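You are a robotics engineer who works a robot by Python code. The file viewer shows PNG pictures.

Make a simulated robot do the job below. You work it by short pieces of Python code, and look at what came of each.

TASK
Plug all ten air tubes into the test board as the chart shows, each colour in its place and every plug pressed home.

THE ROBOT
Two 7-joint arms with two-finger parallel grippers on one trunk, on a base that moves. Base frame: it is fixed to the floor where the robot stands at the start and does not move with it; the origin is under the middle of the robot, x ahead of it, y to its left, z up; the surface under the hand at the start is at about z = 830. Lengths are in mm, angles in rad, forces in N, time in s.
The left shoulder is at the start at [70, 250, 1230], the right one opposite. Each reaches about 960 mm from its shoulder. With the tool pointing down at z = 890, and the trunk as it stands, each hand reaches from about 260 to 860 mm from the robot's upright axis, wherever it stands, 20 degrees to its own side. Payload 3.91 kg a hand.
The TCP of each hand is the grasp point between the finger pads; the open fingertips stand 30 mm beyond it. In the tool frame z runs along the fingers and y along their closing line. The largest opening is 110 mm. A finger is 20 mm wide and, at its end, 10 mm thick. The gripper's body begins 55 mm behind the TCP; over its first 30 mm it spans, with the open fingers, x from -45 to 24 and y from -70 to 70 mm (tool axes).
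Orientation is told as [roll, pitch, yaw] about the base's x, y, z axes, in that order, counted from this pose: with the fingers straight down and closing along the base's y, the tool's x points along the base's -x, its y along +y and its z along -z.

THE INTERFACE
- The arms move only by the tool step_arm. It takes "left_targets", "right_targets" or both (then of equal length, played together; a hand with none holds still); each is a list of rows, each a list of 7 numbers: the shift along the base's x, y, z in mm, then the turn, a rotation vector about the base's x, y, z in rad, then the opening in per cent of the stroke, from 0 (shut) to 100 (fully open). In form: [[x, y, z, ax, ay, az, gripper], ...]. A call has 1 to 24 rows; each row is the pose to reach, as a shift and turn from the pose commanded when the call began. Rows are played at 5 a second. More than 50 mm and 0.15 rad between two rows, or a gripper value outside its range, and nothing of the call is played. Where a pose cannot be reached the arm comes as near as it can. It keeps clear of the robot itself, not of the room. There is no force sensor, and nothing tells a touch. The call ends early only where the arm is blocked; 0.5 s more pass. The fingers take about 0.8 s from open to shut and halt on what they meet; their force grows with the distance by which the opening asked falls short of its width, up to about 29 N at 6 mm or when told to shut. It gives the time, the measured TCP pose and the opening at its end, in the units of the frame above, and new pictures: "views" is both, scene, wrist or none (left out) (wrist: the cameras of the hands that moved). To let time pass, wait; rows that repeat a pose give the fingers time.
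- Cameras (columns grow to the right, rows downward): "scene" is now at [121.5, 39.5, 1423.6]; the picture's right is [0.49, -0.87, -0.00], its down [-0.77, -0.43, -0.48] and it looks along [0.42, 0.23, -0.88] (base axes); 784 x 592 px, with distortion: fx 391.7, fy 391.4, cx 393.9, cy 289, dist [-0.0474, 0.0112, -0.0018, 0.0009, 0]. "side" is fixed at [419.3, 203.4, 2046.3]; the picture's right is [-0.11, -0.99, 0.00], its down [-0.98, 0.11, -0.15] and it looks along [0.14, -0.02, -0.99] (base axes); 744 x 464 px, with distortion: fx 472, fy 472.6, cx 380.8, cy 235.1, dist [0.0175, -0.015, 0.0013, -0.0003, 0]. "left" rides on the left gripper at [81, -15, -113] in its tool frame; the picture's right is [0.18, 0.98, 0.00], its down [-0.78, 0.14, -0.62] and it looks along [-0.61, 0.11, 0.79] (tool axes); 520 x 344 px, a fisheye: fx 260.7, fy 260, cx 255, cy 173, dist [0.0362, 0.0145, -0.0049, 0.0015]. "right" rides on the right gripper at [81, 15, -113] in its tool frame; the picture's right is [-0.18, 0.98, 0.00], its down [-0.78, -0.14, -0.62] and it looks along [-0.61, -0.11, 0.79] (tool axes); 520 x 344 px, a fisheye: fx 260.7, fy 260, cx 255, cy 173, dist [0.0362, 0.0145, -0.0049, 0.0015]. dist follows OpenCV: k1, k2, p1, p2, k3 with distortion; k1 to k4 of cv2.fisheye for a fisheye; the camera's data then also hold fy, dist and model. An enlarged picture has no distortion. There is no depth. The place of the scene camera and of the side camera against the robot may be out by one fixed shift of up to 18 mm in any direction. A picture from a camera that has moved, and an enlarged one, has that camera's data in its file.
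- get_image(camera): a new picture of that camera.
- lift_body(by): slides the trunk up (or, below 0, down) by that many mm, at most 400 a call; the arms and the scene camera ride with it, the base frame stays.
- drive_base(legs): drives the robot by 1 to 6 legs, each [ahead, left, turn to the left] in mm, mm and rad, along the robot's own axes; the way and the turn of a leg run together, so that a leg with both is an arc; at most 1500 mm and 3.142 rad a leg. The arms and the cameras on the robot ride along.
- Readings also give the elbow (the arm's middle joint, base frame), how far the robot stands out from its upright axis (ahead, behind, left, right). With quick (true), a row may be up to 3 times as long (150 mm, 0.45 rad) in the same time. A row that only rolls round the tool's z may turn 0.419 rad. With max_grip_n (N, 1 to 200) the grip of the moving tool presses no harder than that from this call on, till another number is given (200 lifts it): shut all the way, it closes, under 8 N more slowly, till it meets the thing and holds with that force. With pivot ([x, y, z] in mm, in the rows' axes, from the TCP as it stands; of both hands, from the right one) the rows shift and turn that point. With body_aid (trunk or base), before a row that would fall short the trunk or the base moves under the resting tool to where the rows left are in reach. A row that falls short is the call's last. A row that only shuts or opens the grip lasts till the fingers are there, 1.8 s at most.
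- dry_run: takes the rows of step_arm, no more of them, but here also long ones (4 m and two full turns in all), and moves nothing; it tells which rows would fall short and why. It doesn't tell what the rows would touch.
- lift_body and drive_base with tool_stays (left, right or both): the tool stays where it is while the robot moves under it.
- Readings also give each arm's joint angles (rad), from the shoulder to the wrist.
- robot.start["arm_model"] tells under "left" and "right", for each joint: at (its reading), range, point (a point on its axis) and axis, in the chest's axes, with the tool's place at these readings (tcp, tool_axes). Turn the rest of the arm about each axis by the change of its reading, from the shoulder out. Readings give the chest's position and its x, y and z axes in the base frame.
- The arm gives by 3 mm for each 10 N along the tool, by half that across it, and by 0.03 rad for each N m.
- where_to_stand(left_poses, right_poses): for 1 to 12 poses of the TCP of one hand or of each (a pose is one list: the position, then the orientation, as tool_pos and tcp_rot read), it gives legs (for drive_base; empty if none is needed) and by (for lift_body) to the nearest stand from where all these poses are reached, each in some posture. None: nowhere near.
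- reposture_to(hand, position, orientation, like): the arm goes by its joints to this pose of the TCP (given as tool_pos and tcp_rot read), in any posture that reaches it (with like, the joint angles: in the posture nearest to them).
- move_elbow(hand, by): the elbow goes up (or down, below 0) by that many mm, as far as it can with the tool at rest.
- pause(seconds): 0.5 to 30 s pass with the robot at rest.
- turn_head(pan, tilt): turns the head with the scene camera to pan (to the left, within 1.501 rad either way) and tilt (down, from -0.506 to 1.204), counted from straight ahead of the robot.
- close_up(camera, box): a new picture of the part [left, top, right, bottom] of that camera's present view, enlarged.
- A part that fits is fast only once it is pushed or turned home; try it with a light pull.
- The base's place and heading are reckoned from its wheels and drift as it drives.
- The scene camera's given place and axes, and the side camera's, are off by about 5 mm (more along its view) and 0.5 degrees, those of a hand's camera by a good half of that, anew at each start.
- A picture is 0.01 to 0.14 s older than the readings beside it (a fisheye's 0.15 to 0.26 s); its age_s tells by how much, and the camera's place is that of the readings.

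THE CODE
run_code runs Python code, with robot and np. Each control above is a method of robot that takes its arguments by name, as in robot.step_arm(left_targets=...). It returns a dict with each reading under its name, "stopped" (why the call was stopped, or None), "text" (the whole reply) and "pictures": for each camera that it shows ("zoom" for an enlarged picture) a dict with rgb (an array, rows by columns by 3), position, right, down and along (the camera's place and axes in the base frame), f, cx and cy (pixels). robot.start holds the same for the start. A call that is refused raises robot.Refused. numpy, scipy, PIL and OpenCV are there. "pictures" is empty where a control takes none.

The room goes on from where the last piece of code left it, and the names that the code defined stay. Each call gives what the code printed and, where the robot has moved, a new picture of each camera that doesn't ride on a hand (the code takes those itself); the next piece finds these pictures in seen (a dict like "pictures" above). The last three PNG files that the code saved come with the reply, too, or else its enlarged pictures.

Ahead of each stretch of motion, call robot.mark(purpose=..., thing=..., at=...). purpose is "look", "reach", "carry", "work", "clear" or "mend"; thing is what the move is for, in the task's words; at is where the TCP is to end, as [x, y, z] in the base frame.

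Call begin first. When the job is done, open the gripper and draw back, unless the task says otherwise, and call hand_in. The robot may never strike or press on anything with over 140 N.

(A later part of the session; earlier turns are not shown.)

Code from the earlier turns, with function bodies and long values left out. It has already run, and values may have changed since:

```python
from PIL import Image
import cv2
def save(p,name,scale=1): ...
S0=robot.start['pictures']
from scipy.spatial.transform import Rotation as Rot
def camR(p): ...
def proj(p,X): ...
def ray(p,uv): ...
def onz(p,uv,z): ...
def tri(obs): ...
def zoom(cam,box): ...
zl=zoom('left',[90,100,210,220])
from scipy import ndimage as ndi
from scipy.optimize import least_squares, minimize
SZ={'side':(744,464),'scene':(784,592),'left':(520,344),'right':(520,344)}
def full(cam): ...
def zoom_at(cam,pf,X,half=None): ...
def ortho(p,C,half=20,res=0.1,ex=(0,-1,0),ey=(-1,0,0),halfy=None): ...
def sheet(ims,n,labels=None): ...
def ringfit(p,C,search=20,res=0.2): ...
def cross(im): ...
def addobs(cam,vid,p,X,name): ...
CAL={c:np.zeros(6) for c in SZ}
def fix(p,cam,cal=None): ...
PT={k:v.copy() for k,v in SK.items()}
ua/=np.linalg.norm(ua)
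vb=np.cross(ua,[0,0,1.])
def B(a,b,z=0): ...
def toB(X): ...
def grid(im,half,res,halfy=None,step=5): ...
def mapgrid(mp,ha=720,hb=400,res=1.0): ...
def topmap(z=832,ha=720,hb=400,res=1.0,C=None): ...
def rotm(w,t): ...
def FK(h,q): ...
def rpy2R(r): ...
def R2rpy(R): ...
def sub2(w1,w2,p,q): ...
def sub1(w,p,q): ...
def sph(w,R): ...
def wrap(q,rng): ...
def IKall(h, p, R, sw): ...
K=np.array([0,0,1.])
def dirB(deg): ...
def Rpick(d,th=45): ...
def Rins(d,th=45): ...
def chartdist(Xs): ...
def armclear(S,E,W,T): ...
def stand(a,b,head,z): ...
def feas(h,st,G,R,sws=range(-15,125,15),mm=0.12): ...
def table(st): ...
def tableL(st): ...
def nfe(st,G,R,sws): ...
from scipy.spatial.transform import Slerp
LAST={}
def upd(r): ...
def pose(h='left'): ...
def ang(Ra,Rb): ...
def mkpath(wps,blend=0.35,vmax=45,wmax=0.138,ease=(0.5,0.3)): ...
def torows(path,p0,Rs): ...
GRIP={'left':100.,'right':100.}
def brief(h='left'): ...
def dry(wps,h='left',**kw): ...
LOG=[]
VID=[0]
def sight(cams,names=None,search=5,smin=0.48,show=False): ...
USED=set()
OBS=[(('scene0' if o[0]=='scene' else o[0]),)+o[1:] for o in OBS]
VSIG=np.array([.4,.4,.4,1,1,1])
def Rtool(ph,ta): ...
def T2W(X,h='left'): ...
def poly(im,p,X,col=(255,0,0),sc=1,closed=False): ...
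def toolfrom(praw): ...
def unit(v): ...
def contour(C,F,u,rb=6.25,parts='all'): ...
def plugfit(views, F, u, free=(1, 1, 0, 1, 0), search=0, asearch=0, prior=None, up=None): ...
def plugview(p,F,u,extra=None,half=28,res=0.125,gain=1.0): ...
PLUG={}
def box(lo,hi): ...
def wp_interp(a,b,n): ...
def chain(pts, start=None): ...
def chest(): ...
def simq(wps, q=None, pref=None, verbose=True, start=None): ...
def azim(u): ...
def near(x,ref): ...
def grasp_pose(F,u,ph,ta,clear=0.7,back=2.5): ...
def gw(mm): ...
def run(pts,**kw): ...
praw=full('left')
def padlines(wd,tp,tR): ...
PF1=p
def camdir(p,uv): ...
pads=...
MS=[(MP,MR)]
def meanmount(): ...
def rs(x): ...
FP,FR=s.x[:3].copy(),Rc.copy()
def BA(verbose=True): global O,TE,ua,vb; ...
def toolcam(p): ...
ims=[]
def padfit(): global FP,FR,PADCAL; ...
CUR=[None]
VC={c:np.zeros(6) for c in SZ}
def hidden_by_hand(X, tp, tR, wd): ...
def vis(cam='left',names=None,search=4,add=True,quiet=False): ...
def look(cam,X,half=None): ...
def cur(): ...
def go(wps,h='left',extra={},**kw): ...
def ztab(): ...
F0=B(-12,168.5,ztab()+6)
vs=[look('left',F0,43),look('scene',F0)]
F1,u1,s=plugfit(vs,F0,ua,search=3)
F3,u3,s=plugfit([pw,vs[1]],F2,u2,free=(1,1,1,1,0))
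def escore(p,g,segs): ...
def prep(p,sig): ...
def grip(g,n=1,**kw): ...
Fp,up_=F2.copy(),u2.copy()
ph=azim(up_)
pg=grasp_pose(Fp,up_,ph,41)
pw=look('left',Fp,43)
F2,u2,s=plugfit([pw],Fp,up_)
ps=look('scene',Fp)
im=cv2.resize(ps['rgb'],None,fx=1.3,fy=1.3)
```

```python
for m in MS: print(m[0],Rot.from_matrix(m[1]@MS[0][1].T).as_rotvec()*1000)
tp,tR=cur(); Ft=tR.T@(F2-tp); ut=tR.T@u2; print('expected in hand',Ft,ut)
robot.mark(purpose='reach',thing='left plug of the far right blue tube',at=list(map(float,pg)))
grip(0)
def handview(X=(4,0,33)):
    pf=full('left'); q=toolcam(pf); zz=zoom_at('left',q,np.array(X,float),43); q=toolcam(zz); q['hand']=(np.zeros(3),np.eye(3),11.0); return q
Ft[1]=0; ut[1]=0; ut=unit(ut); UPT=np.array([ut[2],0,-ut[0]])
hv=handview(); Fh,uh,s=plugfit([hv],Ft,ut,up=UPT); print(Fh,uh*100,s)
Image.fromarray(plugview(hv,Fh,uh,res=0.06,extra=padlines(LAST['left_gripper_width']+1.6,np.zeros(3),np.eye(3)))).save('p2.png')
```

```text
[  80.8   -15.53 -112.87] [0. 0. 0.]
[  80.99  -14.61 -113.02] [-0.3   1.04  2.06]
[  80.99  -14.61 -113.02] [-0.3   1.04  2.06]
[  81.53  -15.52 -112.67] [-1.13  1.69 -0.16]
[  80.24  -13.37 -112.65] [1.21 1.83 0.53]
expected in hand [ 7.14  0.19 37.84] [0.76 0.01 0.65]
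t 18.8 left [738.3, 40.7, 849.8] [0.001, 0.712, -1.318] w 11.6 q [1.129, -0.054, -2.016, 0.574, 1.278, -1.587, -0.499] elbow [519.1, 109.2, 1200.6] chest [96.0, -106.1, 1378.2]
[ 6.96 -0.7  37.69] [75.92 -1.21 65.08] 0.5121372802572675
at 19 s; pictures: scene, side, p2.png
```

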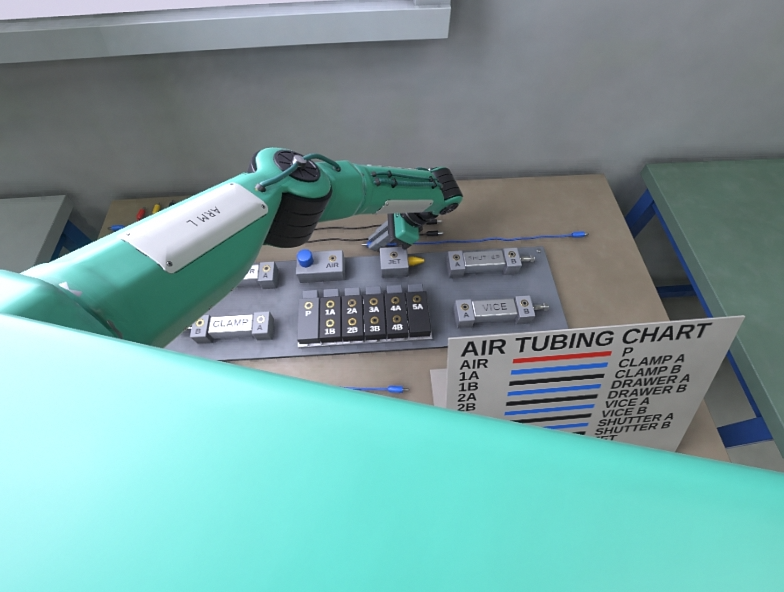

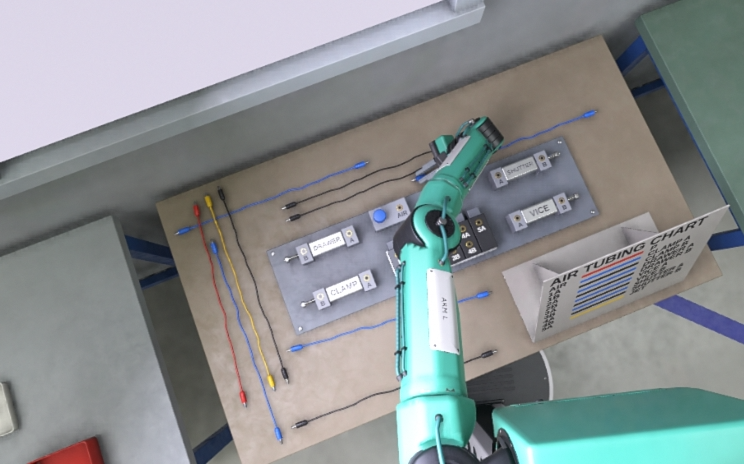

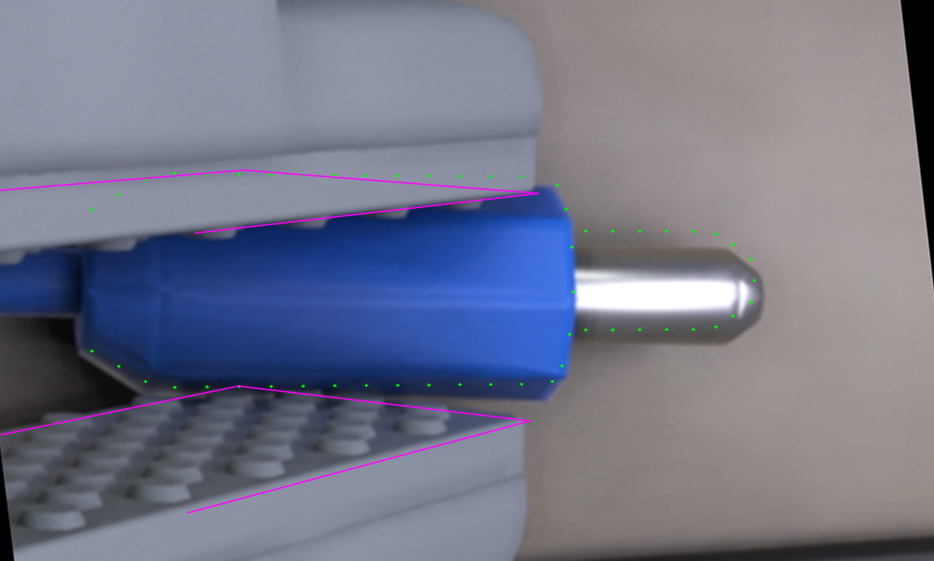

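```python
# use the (less noisy) TCP reading for the hand camera's place
MPN,MRN=np.array([81,-15,-113.]),meanmount()[1]
def fromtcp(pos,R,Rcam):
    Rm=Rot.from_matrix([Rcam,MRN@R.T]).mean().as_matrix(); return pos+R@MPN,Rm
old={'v0left':([469.05,547.0,1139.6],[-0.002,0,0]),'v3left':([469.6,547.8,1289.3],[-0.002,0.002,0]),'v8left':([560.2,442.1,1289.7],[0,0,0]),'v9left':([738.8,41.0,938.5],[-0.004,0.721,-1.309]),'v12left':([737.1,40.9,870.0],[0.002,0.715,-1.252]),'v13left':([738.2,40.8,850.0],[0.002,0.711,-1.317])}
print(sorted({o[1] for o in OBS if o[0]=='left'}))
NEW=[]
for o in OBS:
    if o[0]=='left':
        if o[1] not in old: continue
        P_,R_=fromtcp(np.array(old[o[1]][0]),rpy2R(old[o[1]][1]),o[3]); o=(o[0],o[1],P_,R_,o[4],o[5])
    NEW.append(o)
OBS=NEW
def meanmount(): return MPN,MRN
_full=full; _zoom=zoom
def redo(p):
    q=dict(p); P_,R_=fromtcp(*pose(),camR(p)); q['position']=P_; q['right'],q['down'],q['along']=R_; return q
def full(cam): p=_full(cam); return redo(p) if cam=='left' else p
def zoom(cam,box): p=_zoom(cam,box); return redo(p) if cam=='left' else p
padfit(); BA(2)
Fh=np.array([7.05,0,37.8]); uh=ut.copy()
def ins_pose(k,ph,Fh,uh,h):
    # TCP pose that holds the plug upright with its front face h above socket k
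    ta=-np.degrees(np.arctan2(uh[0],uh[2])); R=Rtool(ph,ta); return PT[k]+[0,0,h]-R@Fh,ta
p4,ta4=ins_pose('4A',90,Fh,uh,35); print(p4,ta4)
plan=[(pg+[0,0,45]+10*ua,90,41,0),(B(95,160,975),90,-5,0),(B(-10,40,975),90,-40,0),(p4,90,ta4,0)]
w=chain(plan); simq(w); print(dry(w))
robot.mark(purpose='carry',thing='blue tube, first plug to 4A',at=list(map(float,p4)))
run(plan,vmax=35)
```

```text
['v0left', 'v10left', 'v12left', 'v13left', 'v3left', 'v8left', 'v9left']
pad [  83.94  -19.41 -115.23    9.79   29.82    0.92] maxres 1.4706435475753163 [-3.82 -1.53 -4.02]
rms 0.3129864061098382 worst [('v9left', 'VIA', 1.0), ('v4right', 'JET', 1.0), ('v0left', 'CLB', 0.9)] TE [ 1.86 -1.05  1.17]
side [ 5.59  6.    7.94 -1.02  0.08 -4.48] [1.7  2.87 1.44 2.43 1.38 1.86]
scene [ 8.47  9.18  1.49  5.26  2.17 -0.56] [1.21 1.16 1.21 1.41 1.5  1.77]
left [-3.48 -1.42 -4.05 -3.25  1.11 -0.81] [0.41 0.45 0.85 1.01 1.24 1.61]
P [534.2  143.03 863.81] [0.52 0.47 0.87] span 220.07265172647487
v0left [ 0.22 -0.07  0.34  0.19 -0.54 -0.43]
v3left [-0.24 -0.3   0.15 -0.43 -0.07 -0.21]
v8left [ 0.34  0.15 -0.09 -0.01  0.32 -0.85]
v9left [ 0.71  0.32  0.17  0.44 -0.77  1.29]
v12left [-0.65 -0.19 -0.85 -0.47  1.13  0.1 ]
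v13left [-0.09  0.13 -0.02  0.08  0.08  0.17]
[574.14  -3.58 928.75] -49.395347341716246
sim q [ 0.94  0.86 -1.68  1.85  1.37 -0.31 -0.49] margins [1.63 0.39 0.55 0.62 1.42 0.37 2.51] worst 0.0 elbow [ 427.87  -69.11 1215.34]
every row is in reach
err [ 0.06  0.38 -0.45] [-1.81  6.93  1.44]
t 22.4 left [574.2, -3.2, 928.3] [-0.011, -0.862, -1.295] w 11.6 q [0.909, 0.857, -1.648, 1.85, 1.347, -0.335, -0.475] elbow [381.7, 435.9, 1208.8] chest [94.4, -105.4, 1378.7]
at 22 s; pictures: scene, side
```

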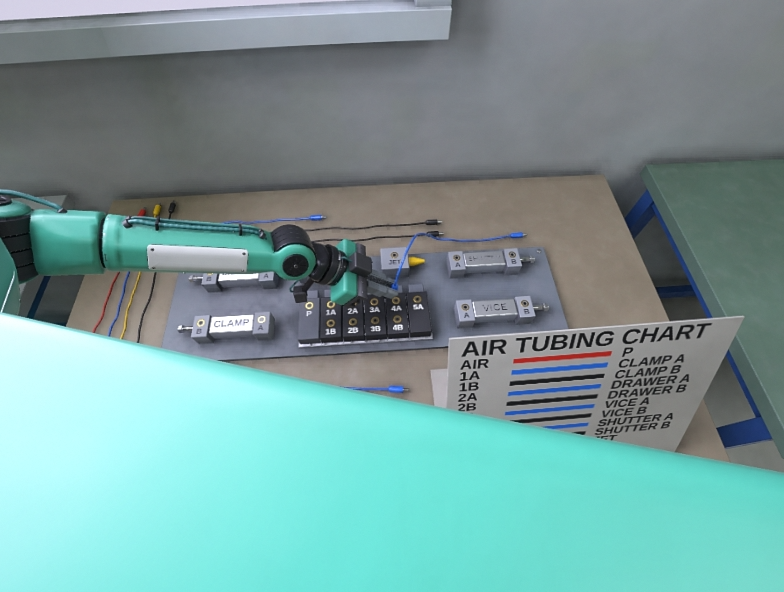

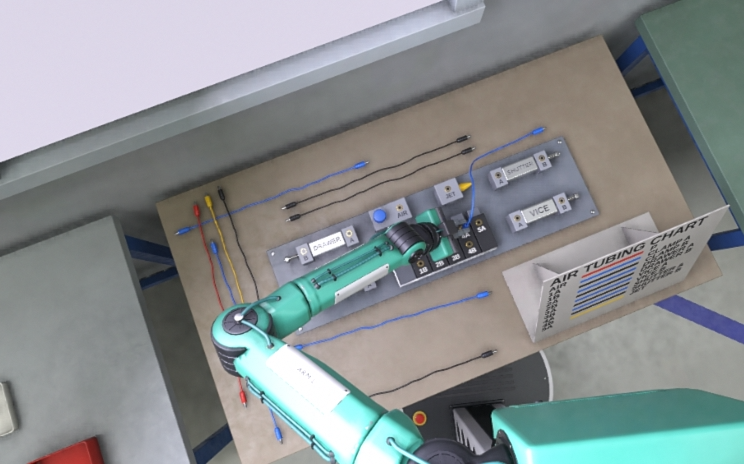

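```python
vis(); vis('scene')
tp,tR=cur(); Fw=tp+tR@Fh; uw=tR@uh; print('pred',Fw-PT['4A'],uw*100)
vs=[look('left',Fw-[0,0,8],43),look('scene',Fw),look('side',Fw)]
Image.fromarray(np.hstack([np.rot90(plugview(p,Fw,uw,half=45,res=0.11),-1) for p in vs])).save('p.png')
save(full('left'),'l.png',2)
zz=zoom('scene',[320,200,540,350])
save(zz,'s.png')
```

```text
left rings ['3A', '3B', '4A', '4B', 'JET'] corr [-0.24 -1.3  -1.27 -0.76  0.59 -0.77] rms 0.32
 visual-reading [-0.43  1.31 -1.26] [1.12 0.03 1.12]
scene rings ['3B', '4B', '2B', '1B', '3A', '4A', '5A', 'VIA', '1A', 'P', 'CLA', 'VIB', 'JET'] corr [-0.01 -0.02  0.03  0.04 -0.01 -0.15] rms 0.15
pred [-0.51  1.69 33.26] [  -0.7    -0.07 -100.  ]
at 23 s; pictures: p.png, l.png, s.png
```

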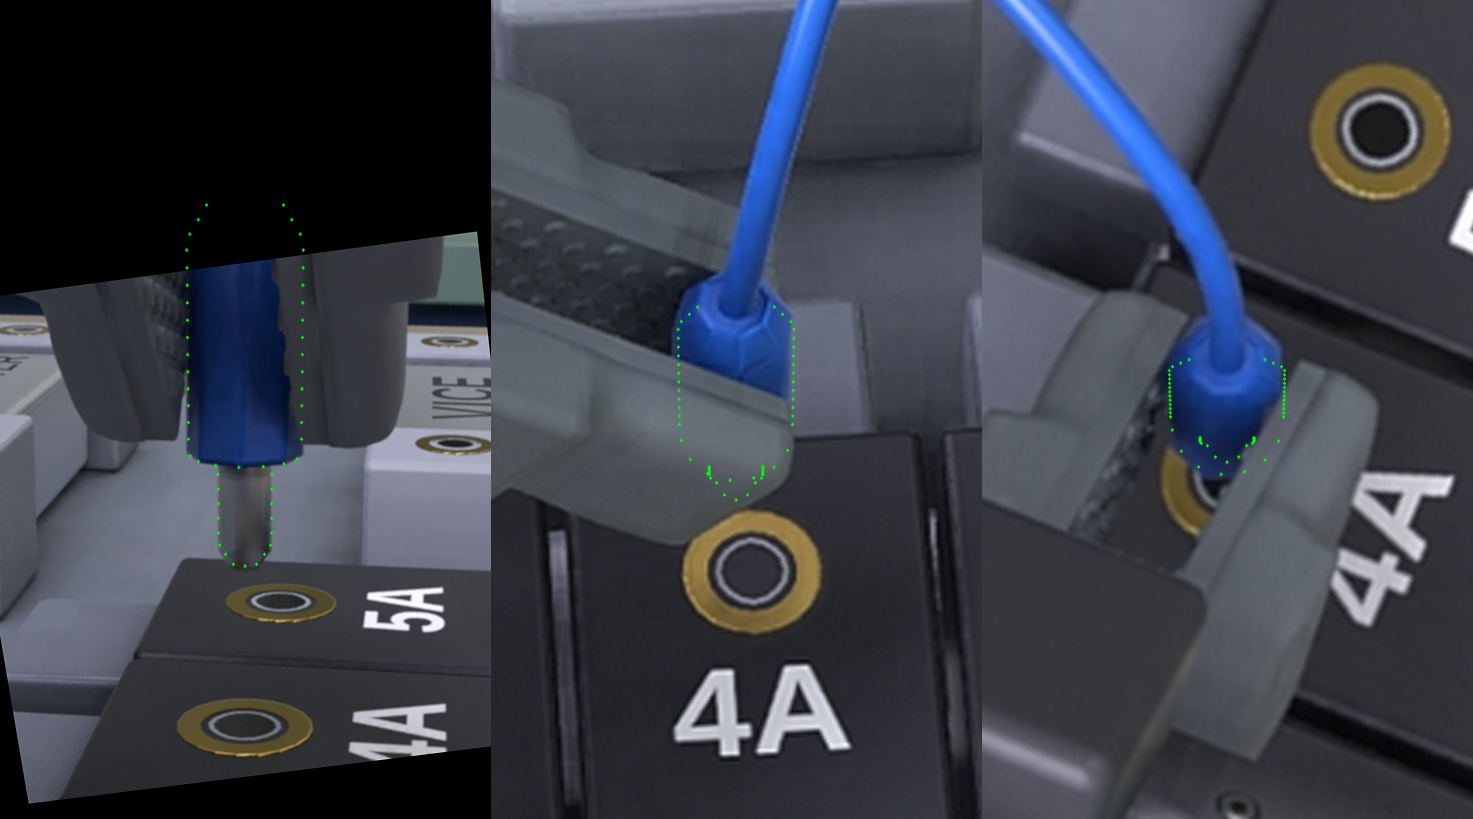

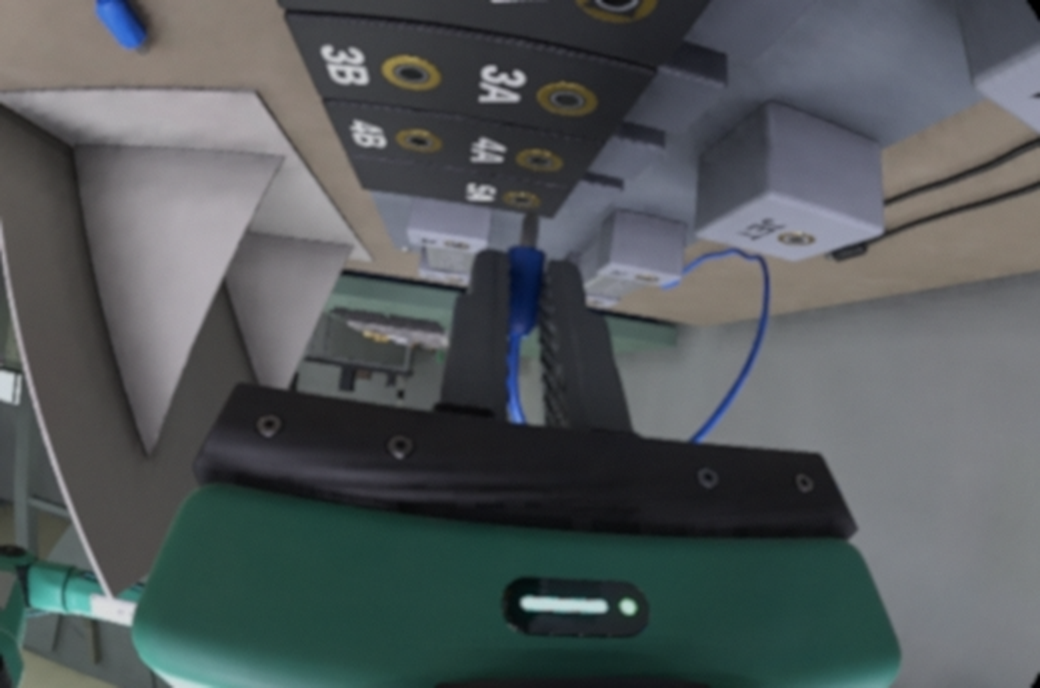

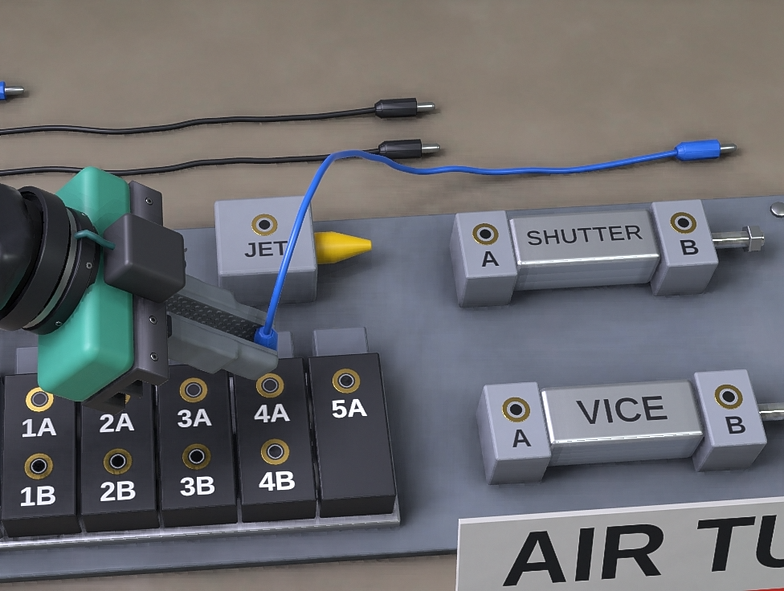

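```python
BA(2); vis(add=False)
p4,ta4=ins_pose('4A',90,Fh,uh,15.5)
run([(p4,90,ta4,0)],vmax=12)
def insview(k,name='p.png',cams=('left',)):
    tp,tR=cur(); Fw=tp+tR@Fh; uw=tR@uh; d=Fw+12.3*uw-PT[k]; print('tip-socket (a,b,z)',np.array([d@ua,d@vb,d[2]]),'face h %.2f'%(Fw-PT[k])[2],'tilt',uw[:2]*1000)
    t=np.linspace(0,2*np.pi,40)[:,None]; ring=[PT[k]+r*(np.cos(t)*ua+np.sin(t)*vb) for r in (3.3,7.7)]
    ims=[]
    for c in cams:
        p=look(c,Fw+[0,0,3],43 if c=='left' else None)
        im=np.ascontiguousarray(np.rot90(plugview(p,Fw,uw,half=32,res=0.085,extra=ring,gain=1.4 if c=='left' else 1),-1)); ims.append(im)
    Image.fromarray(np.hstack(ims)).save(name)
vis(); insview('4A',cams=('left','scene','side'))
```

```text
rms 0.3181885522377864 worst [('v9left', 'VIA', 1.1), ('v4right', 'JET', 1.0), ('v3left', 'DRA', 0.9)] TE [ 1.27 -0.64  0.78]
side [ 5.68  5.59  7.45 -0.76 -0.09 -3.79] [1.64 2.82 1.1  2.39 1.34 1.37]
scene [ 8.79  8.11  0.89  5.87  2.37 -0.01] [1.   1.03 0.86 1.28 1.29 1.33]
left [-3.7  -1.45 -5.07 -3.22  1.14 -0.45] [0.36 0.33 0.38 0.89 1.07 1.13]
P [534.14 142.73 865.04] [0.42 0.34 0.39] span 219.95044017719565
v0left [ 0.22 -0.06  0.32  0.2  -0.51 -0.42]
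v3left [-0.24 -0.3   0.16 -0.48 -0.14 -0.24]
v8left [ 0.22  0.26  0.02  0.31  0.07 -0.51]
v9left [ 0.92  0.36  0.08  0.34 -0.77  1.57]
v12left [-0.56 -0.17 -0.89 -0.48  1.08  0.1 ]
v13left [-0.08  0.11 -0.02  0.07  0.08  0.15]
v14left [-0.22 -0.17 -0.15 -0.15  0.32 -0.37]
left rings ['3A', '3B', '4A', '4B', 'JET', '5A', 'VIA', 'SHA'] corr [-0.24 -0.18 -0.15  0.03  0.07 -0.53] rms 0.27
 visual-reading [-0.34  1.17 -0.06] [0.22 0.27 1.76]
err [ 0.33 -0.64 -0.57] [ 2.38 -0.7   1.63]
t 23.6 left [574.5, -4.4, 909.9] [0.002, -0.86, -1.304] w 11.6 q [0.888, 0.836, -1.655, 1.812, 1.346, -0.311, -0.497] elbow [379.4, 428.3, 1200.4] chest [94.6, -105.4, 1378.7]
left rings ['2A', '3A'] corr [-0.21  1.18  2.55 -0.58  2.33 -0.25] rms 2.03
 visual-reading [ 0.49 -1.5   1.19] [-0.42  0.8  -1.18]
tip-socket (a,b,z) [-2.2   0.26  3.77] face h 16.07 tilt [-0.09  1.96]
at 24 s; pictures: scene, side, p.png
```

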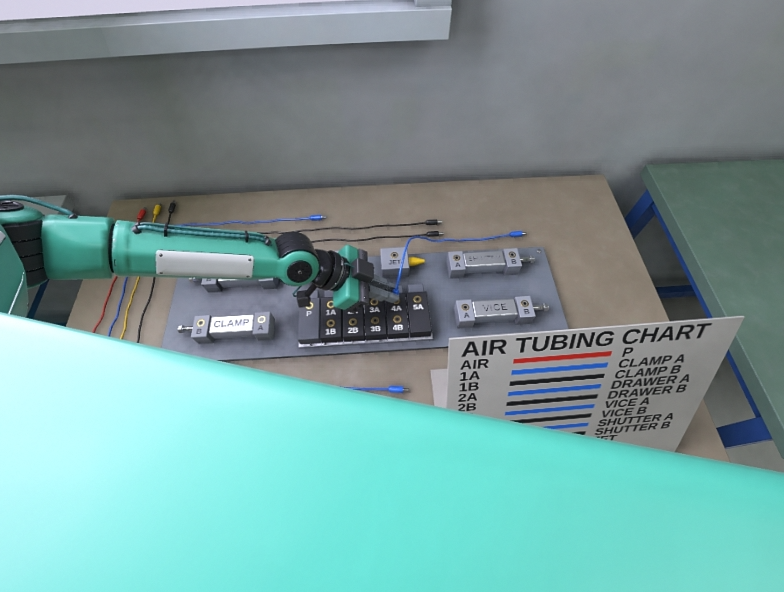

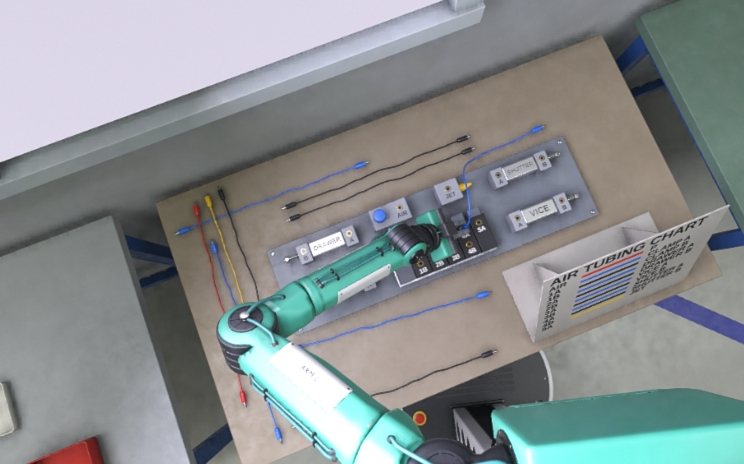

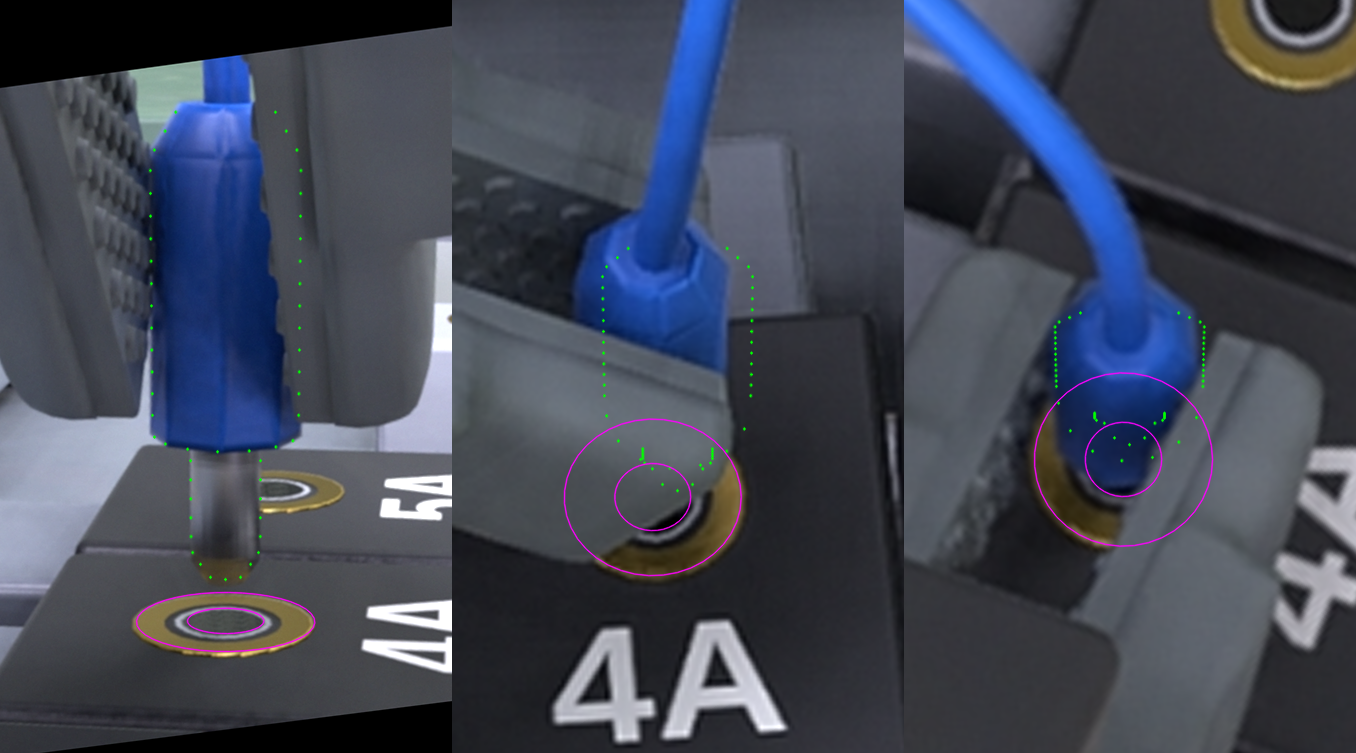

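```python
lastv=OBS[-1][1]; OBS=[o for o in OBS if o[1]!=lastv]
p=look('scene',PT['VIA']); im=ortho(p,PT['VIA'],10,0.05).astype(float); yy,xx=np.mgrid[:401,:401]; rr=np.hypot(xx-200,yy-200)*0.05
print([(round(r,1),int(im[(rr>=r-.1)&(rr<r+.1)].mean())) for r in np.arange(2.4,8.8,0.2)])
def ringfit2(p,C,search=3):
    C=np.array(C,float); w=unit(C-p['position']); d=np.linalg.norm(C-p['position']); e1=unit(np.cross(w,K+[1e-3,0,0])); e2=np.cross(w,e1); el=abs(w[2])
    t=np.linspace(0,2*np.pi,49)[:,None]; circ=[r*(np.cos(t)*ua+np.sin(t)*vb) for r in RINGR]
    def sc(g,x):
        X0=C+x[0]*e1+x[1]*e2; tot=[]
        uv=proj(p,np.vstack([X0+c for c in circ])).reshape(len(circ),-1,2); tg=np.diff(uv,axis=1); uv=(uv[:,1:]+uv[:,:-1])/2
        n=np.stack([-tg[...,1],tg[...,0]],-1); n/=np.linalg.norm(n,axis=-1,keepdims=True); uv=uv.reshape(-1,2); n=n.reshape(-1,2); co=[uv[:,1],uv[:,0]]
        v=np.stack([ndi.map_coordinates(g[0][...,k],co,order=1)*n[:,0]+ndi.map_coordinates(g[1][...,k],co,order=1)*n[:,1] for k in range(3)],1)
        v=v.reshape(len(circ),-1,3); mu=v.mean(1,keepdims=True); mu/=np.linalg.norm(mu,axis=2,keepdims=True)+1e-9; v=(v*mu).sum(2)
        return (v/(np.abs(v)+6)).mean()
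    def gr(mm):
        sig=max(0.8,mm*p['f']/d); im=cv2.GaussianBlur(np.sqrt(p['rgb'].astype(np.float32)+4)*12,(0,0),sig)
        return cv2.Sobel(im,cv2.CV_32F,1,0)*sig/8,cv2.Sobel(im,cv2.CV_32F,0,1)*sig/8
    g=gr(0.25+0.2*el); st=0.35+0.4*el
    x=np.array(max((sc(g,(a,b)),a,b) for a in np.arange(-search,search+.01,0.75) for b in np.arange(-search,search+.01,st))[1:])
    for g in (g,gr(0.1+0.15*el)):
        r=minimize(lambda x:-sc(g,x),x,method='Nelder-Mead',options=dict(initial_simplex=np.vstack([x,x+0.2*np.eye(2)]),xatol=0.01,fatol=1e-5)); x=r.x
    return C+x[0]*e1+x[1]*e2,-r.fun
RINGR=(7.75,5.0)
VC['left']=np.zeros(6)
for k in ['2A','3A','4A','3B','4B','5A','JET','VIA']:
    p=look('left',PT[k],43)
    if p is None: continue
    X,s=ringfit2(p,PT[k]); X1,s1=ringfit(p,PT[k],4); print(k,proj(p,X)[0]-proj(p,PT[k])[0],round(s,2),proj(p,X1)[0]-proj(p,PT[k])[0],round(s1,2),proj(fix(full('left'),'left'),PT[k]))
```

```text
[(np.float64(2.4), 39), (np.float64(2.6), 39), (np.float64(2.8), 35), (np.float64(3.0), 27), (np.float64(3.2), 35), (np.float64(3.4), 78), (np.float64(3.6), 141), (np.float64(3.8), 184), (np.float64(4.0), 186), (np.float64(4.2), 173), (np.float64(4.4), 167), (np.float64(4.6), 175), (np.float64(4.8), 178), (np.float64(5.0), 161), (np.float64(5.2), 126), (np.float64(5.4), 95), (np.float64(5.6), 84), (np.float64(5.8), 86), (np.float64(6.0), 89), (np.float64(6.2), 90), (np.float64(6.4), 89), (np.float64(6.6), 89), (np.float64(6.8), 89), (np.float64(7.0), 88), (np.float64(7.2), 85), (np.float64(7.4), 84), (np.float64(7.6), 97), (np.float64(7.8), 123), (np.float64(8.0), 153), (np.float64(8.2), 171), (np.float64(8.4), 176), (np.float64(8.6), 176)]
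2A [ 13.39 -31.06] 0.65 [ 13.83 -30.61] 0.52 [[304.5   32.51]]
3A [  9.63 -22.92] 0.59 [ 11.26 -22.42] 0.47 [[279.41  78.89]]
4A [  7.83 -17.5 ] 0.53 [  9.37 -17.15] 0.33 [[265.83 104.29]]
3B [  9.49 -22.12] 0.66 [ 10.59 -21.84] 0.47 [[197.29  66.06]]
4B [  7.78 -17.3 ] 0.48 [  8.69 -16.68] 0.28 [[203.54  94.82]]
5A [  5.32 -14.75] 0.24 [  7.31 -13.7 ] 0.13 [[257.52 120.04]]
JET [  7.7  -12.11] 0.68 [  7.18 -12.24] 0.35 [[397.62 140.21]]
VIA [  5.83 -10.  ] 0.63 [-3.83  0.74] 0.09 [[225.59 137.62]]
at 24 s; pictures: 515_zoom.png, 518_zoom.png, 521_zoom.png
```

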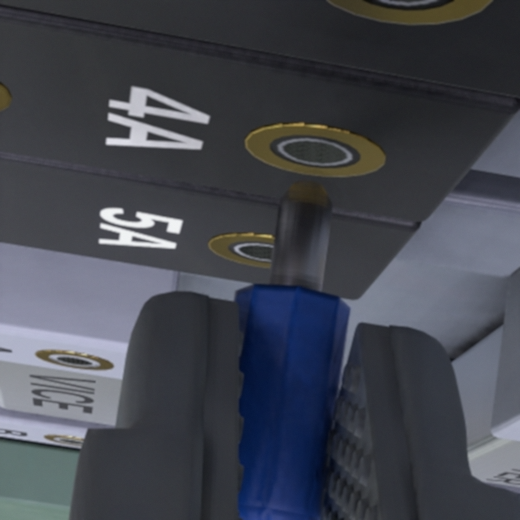

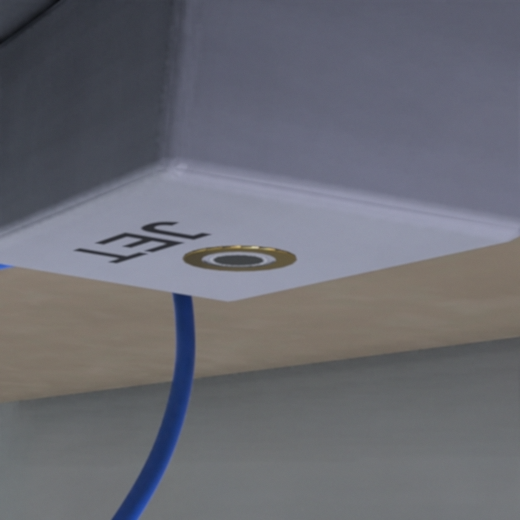

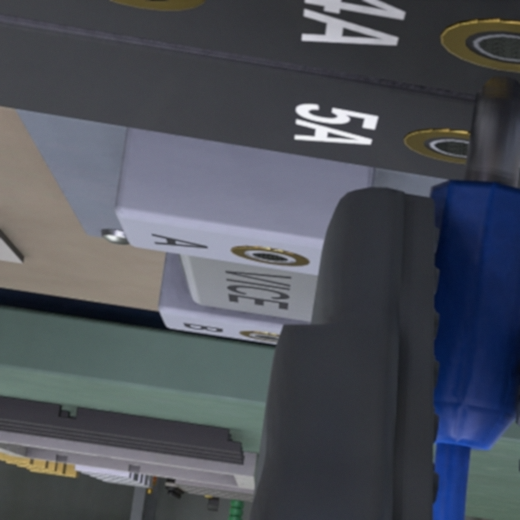

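```python
print(robot.get_image(camera='left')['text'][:300])
r=upd(robot.pause(seconds=0.5)); brief()
for k in ['2A','3A','4A','3B','4B','JET','VIA']:
    p=look('left',PT[k],43); X,s=ringfit2(p,PT[k]); print(k,proj(p,X)[0]-proj(p,PT[k])[0],round(s,2),p['age_s'])
```

```text
taken
t 24.1 left [574.5, -4.1, 910.0] [0.002, -0.86, -1.304] w 11.6 q [0.888, 0.836, -1.655, 1.813, 1.344, -0.312, -0.497] elbow [378.4, 429.5, 1197.1] chest [94.5, -105.4, 1378.7]
2A [ 16.02 -20.74] 0.57 0.173
3A [ 10.02 -14.8 ] 0.53 0.173
4A [  7.41 -10.61] 0.49 0.173
3B [  7.71 -14.98] 0.61 0.173
4B [  5.68 -11.27] 0.48 0.173
JET [ 9.84 -6.64] 0.67 0.173
VIA [ 4.77 -5.64] 0.61 0.173
at 24 s; pictures: scene, side, 534_zoom.png, 536_zoom.png, 538_zoom.png
```

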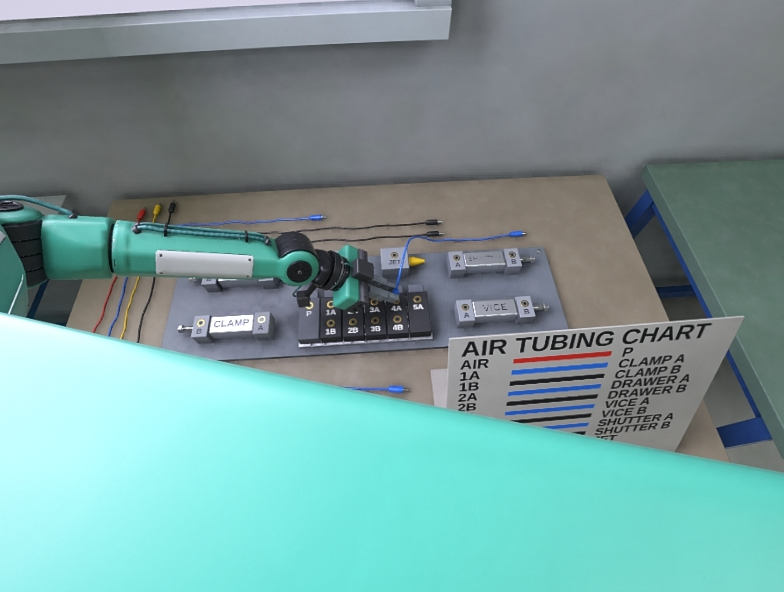

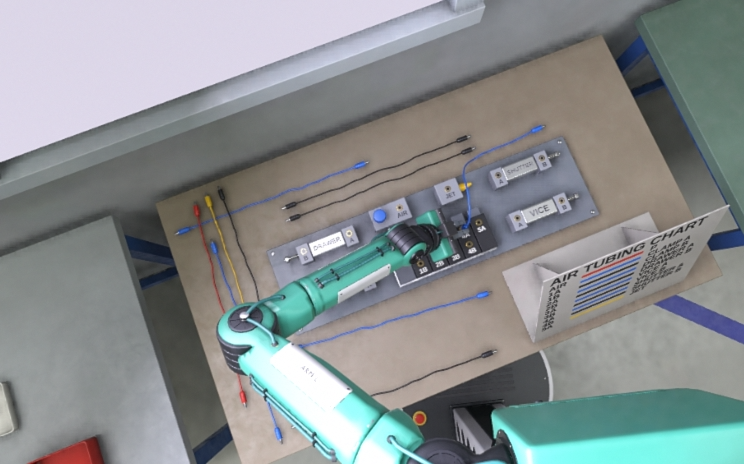

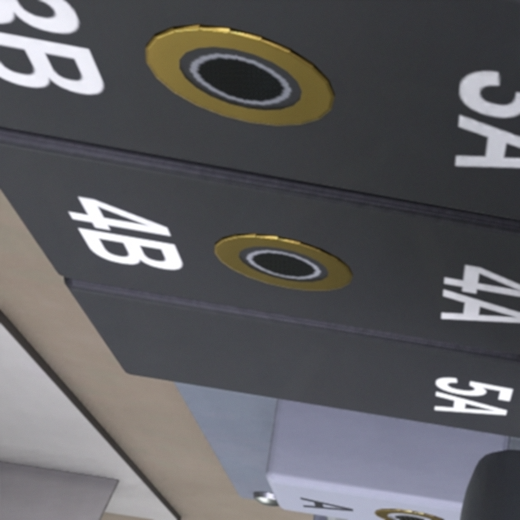

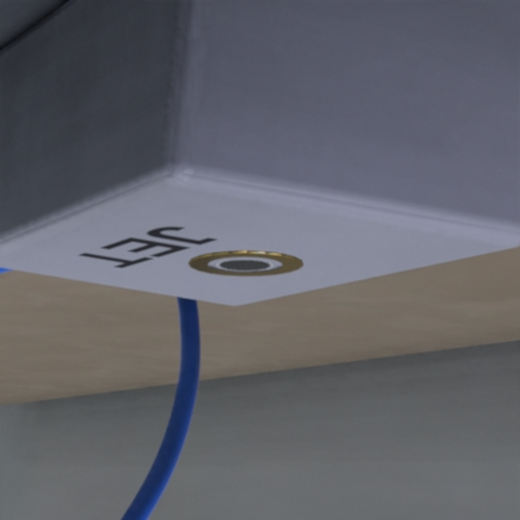

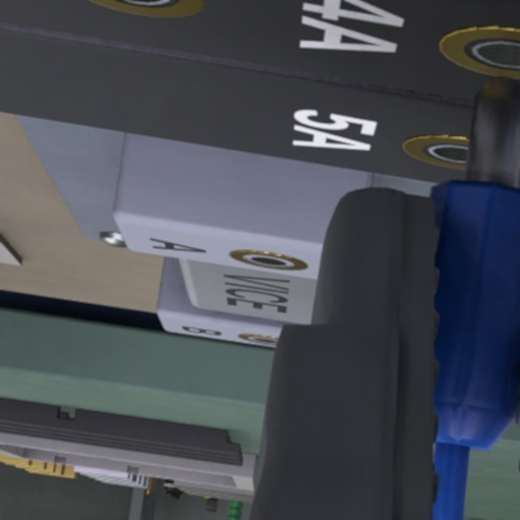

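```python
RINGR=(7.85,5.15); VSIG=np.array([.7,.7,.7,1,1,1])
def vis(cam='left',names=None,search=3,add=True,quiet=False,nmax=9):
    praw=full(cam); pf=fix(praw,cam); VID[0]+=1; ob=[]
    if cam=='left': tR=camR(pf).T@FR; tp=pf['position']-tR@FP
    cand=[]
    for k in (names or PT):
        if k in USED: continue
        v=PT[k]-pf['position']; d=np.linalg.norm(v); uv=proj(pf,PT[k])[0]; W,H=SZ[cam]; mg=8+pf['f']*8/d
        if -v[2]/d<0.13 or not(mg<uv[0]<W-mg and mg<uv[1]<H-mg) or (camR(pf)@v)[2]<0.45*d: continue
        if cam=='left' and hidden_by_hand(PT[k]+np.array([[6,0,0],[-6,0,0],[0,6,0],[0,-6,0]]),tp,tR,LAST['left_gripper_width']).any(): continue
        cand.append((d,k))
    for d,k in sorted(cand):
        if len(ob)>=nmax: break
        zz=zoom_at(cam,pf,PT[k],half=None if cam!='left' else 43)
        if zz is None: continue
        pz=fix(zz,cam); X,s=ringfit2(pz,PT[k],search=search)
        if s>0.42: ob.append((k,camR(zz)@ray(zz,proj(pz,X)[0]),d))
    R=camR(praw); P=np.array(praw['position'],float)
    def res(x):
        T=CAL[cam]+x; r=[x/(VSIG*1.2)]
        for k,dd,d in ob: r.append((unit(Rot.from_rotvec(T[3:]/1000).apply(R@(PT[k]-P)-T[:3]))-dd)/np.hypot(0.0003,0.07/d))
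        return np.concatenate(r)
    while True:
        s=least_squares(res,np.zeros(6),loss='soft_l1',f_scale=2); e=np.linalg.norm(s.fun[6:].reshape(-1,3),axis=1)
        if len(ob) and e.max()>3.5: print(' drop',ob.pop(int(e.argmax()))[0])
        else: break
    VC[cam]=s.x; pf=fix(praw,cam,CAL[cam]+s.x)
    if add:
        for k,dd,d in ob: OBS.append((cam,'v%d%s'%(VID[0],cam),P,R,dd,k))
    if not quiet: print(cam,'rings',[o[0] for o in ob],'rms %.2f'%(np.sqrt((s.fun[6:]**2).sum()/max(1,2*len(ob)))),end=' ')
    if cam=='left':
        tR=camR(pf).T@FR; tp=pf['position']-tR@FP; CUR[0]=(tp,tR)
        if not quiet: print('visual-reading',tp-pose()[0],Rot.from_matrix(tR@pose()[1].T).as_rotvec()*1000,end='')
    if not quiet: print()
    return pf
_mk=mkpath
def mkpath(wps,settle=False,**kw):
    path=_mk(wps,**kw)
    if settle:
        a=path[-2] if len(path)>1 else wps[0]; b=path[-1]; d=np.linalg.norm(b[0]-a[0]); f=min(0.25,0.6/max(d,1e-3))
        path.insert(len(path)-1,(b[0]+(a[0]-b[0])*f,Slerp([0,1],Rot.from_matrix([b[1],a[1]]))(f).as_matrix(),b[2]))
    return path
vis(); BA(2); vis(add=False); vis('scene',add=False); insview('4A',cams=('left','scene','side'))
```

```text
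left rings ['2A', '3A', '3B', '4A', '4B', 'JET', 'VIA', 'SHA'] rms 0.32 visual-reading [-0.42 -0.04  1.13] [-1.14  0.96  0.53]
rms 0.30835131663645027 worst [('v9left', 'VIA', 1.0), ('v4right', 'JET', 0.9), ('v7scene', '2A', 0.9)] TE [ 1.56 -0.78  0.81]
side [ 5.5   5.97  7.62 -1.23 -0.25 -3.96] [1.68 2.84 1.38 2.39 1.38 1.16]
scene [ 8.7   8.23  1.1   5.79  2.09 -0.15] [1.03 1.12 1.11 1.28 1.26 1.16]
left [-3.68 -1.44 -4.39 -3.03  1.65 -0.34] [0.37 0.36 0.47 0.73 1.03 0.92]
P [534.37 142.7  864.55] [0.5  0.43 0.49] span 220.02632319876494
v0left [ 0.27 -0.13  0.62  0.13 -0.23 -0.3 ]
v3left [-0.31 -0.54  0.31 -0.26 -0.22 -0.19]
v8left [ 0.4   0.32 -0.02 -0.13 -0.   -0.61]
v9left [ 1.25  0.58 -0.01  0.13 -0.4   1.3 ]
v12left [-0.55 -0.1  -1.1  -0.24  0.41  0.08]
v13left [-0.1   0.15 -0.02  0.03  0.03  0.06]
v14left [ 0.   -0.64 -0.7  -0.2  -0.03 -0.46]
v18left [-0.5   0.43  0.32  0.36  0.55  0.26]
left rings ['2A', '3A', '3B', '4A', '4B', 'JET', 'VIA', 'SHA'] rms 0.25 visual-reading [-0.24 -0.09  0.67] [-1.2   0.97  0.38]
scene rings ['3B', '4B', '2B', '1B', '3A', '5A', 'VIA', '1A', 'P'] rms 0.16 
tip-socket (a,b,z) [-0.23 -0.14  3.84] face h 16.14 tilt [-0.27  1.18]
at 24 s; pictures: p.png
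```

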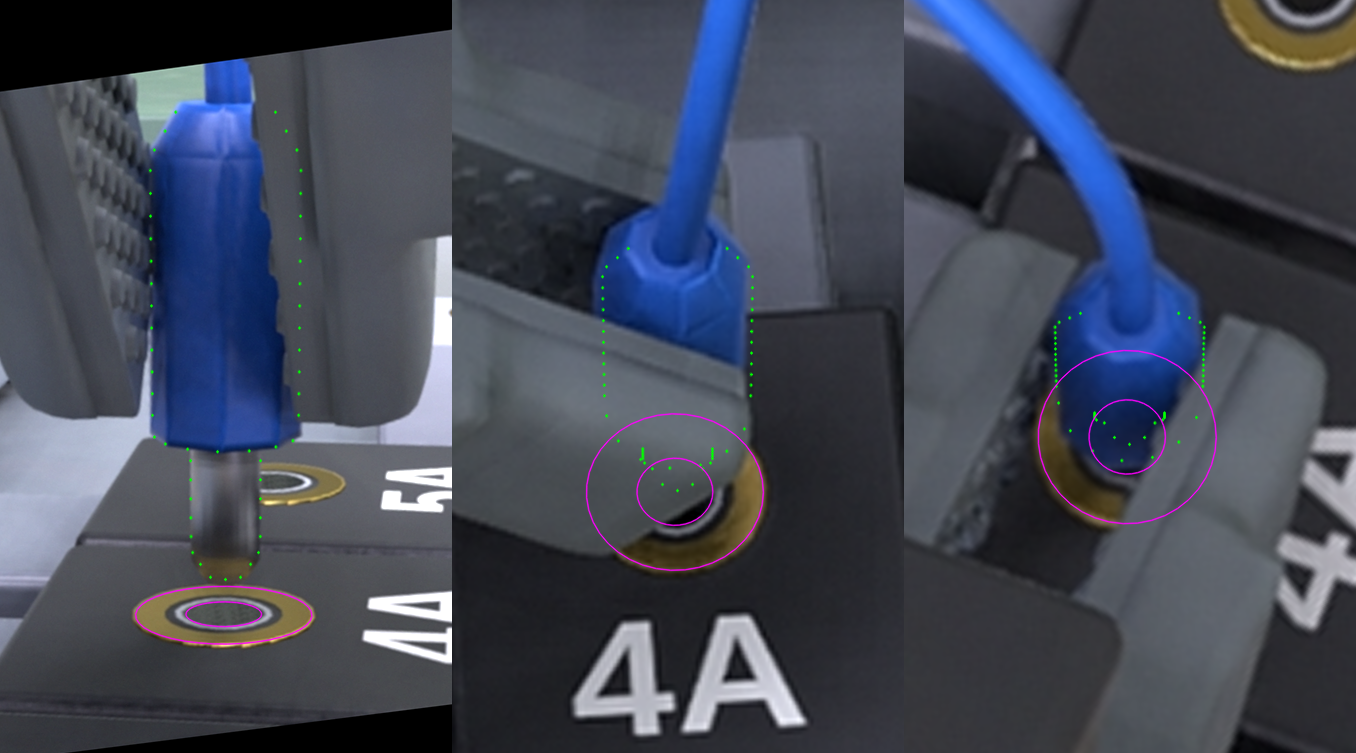

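```python
p4,ta4=ins_pose('4A',90,Fh,uh,-2.0)
robot.mark(purpose='work',thing='press blue plug home in 4A',at=list(map(float,p4)))
run([(p4,90,ta4,0)],vmax=5,settle=True)
USED.add('4A'); vis(add=False); insview('4A')
```

```text
err [0.13 0.47 5.31] [-6.76 -5.2   3.09]
t 25.6 left [574.5, -3.4, 897.8] [0.005, -0.87, -1.305] w 11.6 q [0.873, 0.822, -1.665, 1.777, 1.401, -0.279, -0.571] elbow [378.4, 424.9, 1196.4] chest [93.1, -105.1, 1380.5]
left rings ['2A', '2B', '3A', '3B', '4B', 'JET'] rms 0.31 visual-reading [-0.17 -0.46  0.34] [-1.51  0.42 -0.18]
tip-socket (a,b,z) [-0.37  0.13 -8.43] face h 3.87 tilt [ 4.79 -8.26]
at 26 s; pictures: scene, side, p.png
```

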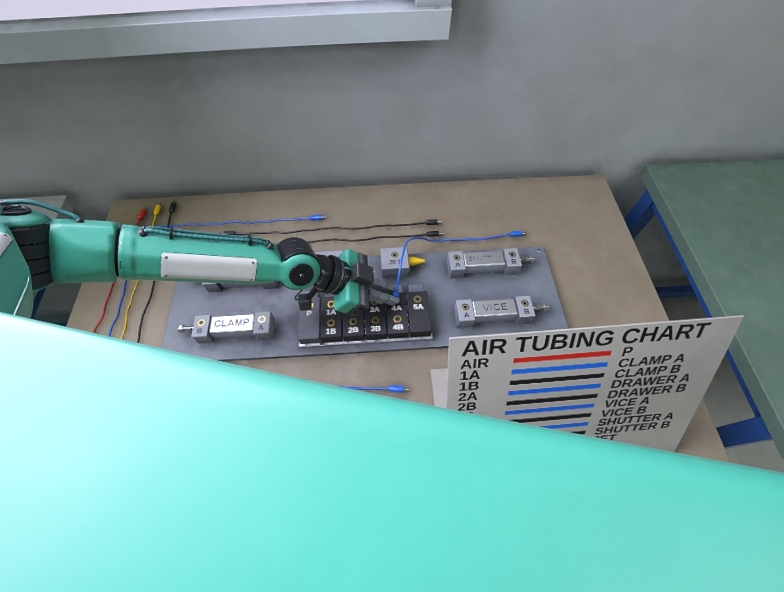

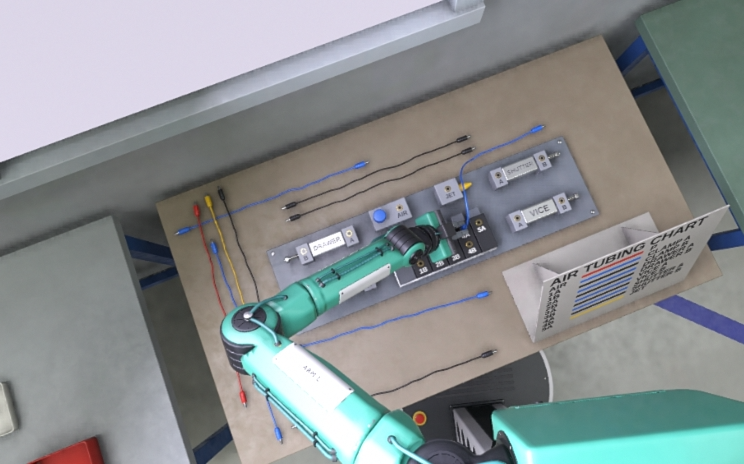

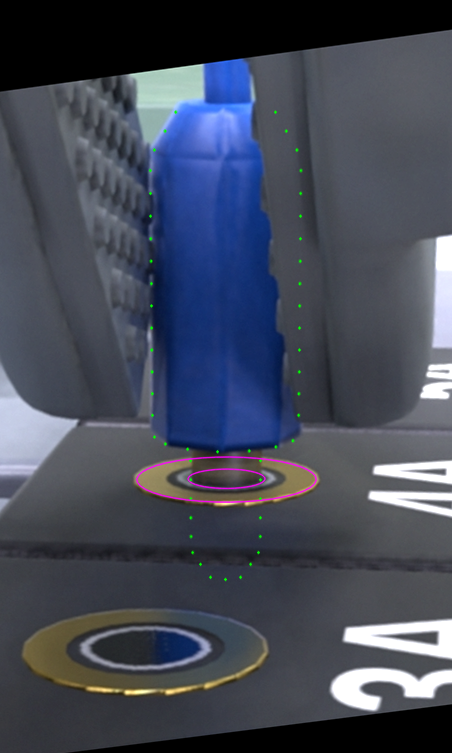

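```python
def rel(rows,g=None,**kw):
    g=GRIP['left'] if g is None else g
    r=upd(robot.step_arm(left_targets=[[*map(float,x),0,0,0,float(g)] for x in rows],**kw)); GRIP['left']=g; CUR[0]=None; VC['left']=np.zeros(6); VC['scene']=np.zeros(6); brief()
rel([[0,0,-2],[0,0,-4],[0,0,-4.8],[0,0,-5]])
vis(add=False); insview('4A')
```

```text
t 26.5 left [574.1, -4.3, 894.7] [0.006, -0.873, -1.307] w 11.6 q [0.869, 0.817, -1.667, 1.765, 1.422, -0.274, -0.593] elbow [378.2, 424.5, 1189.3] chest [92.4, -104.8, 1379.8]
left rings ['2A', '2B', '3B', '4B', 'JET'] rms 0.38 visual-reading [ 0.3   0.37 -0.76] [0.25 1.96 0.88]
tip-socket (a,b,z) [ -0.49   0.16 -12.6 ] face h -0.30 tilt [ 4.65 -9.23]
at 27 s; pictures: scene, side, p.png
```

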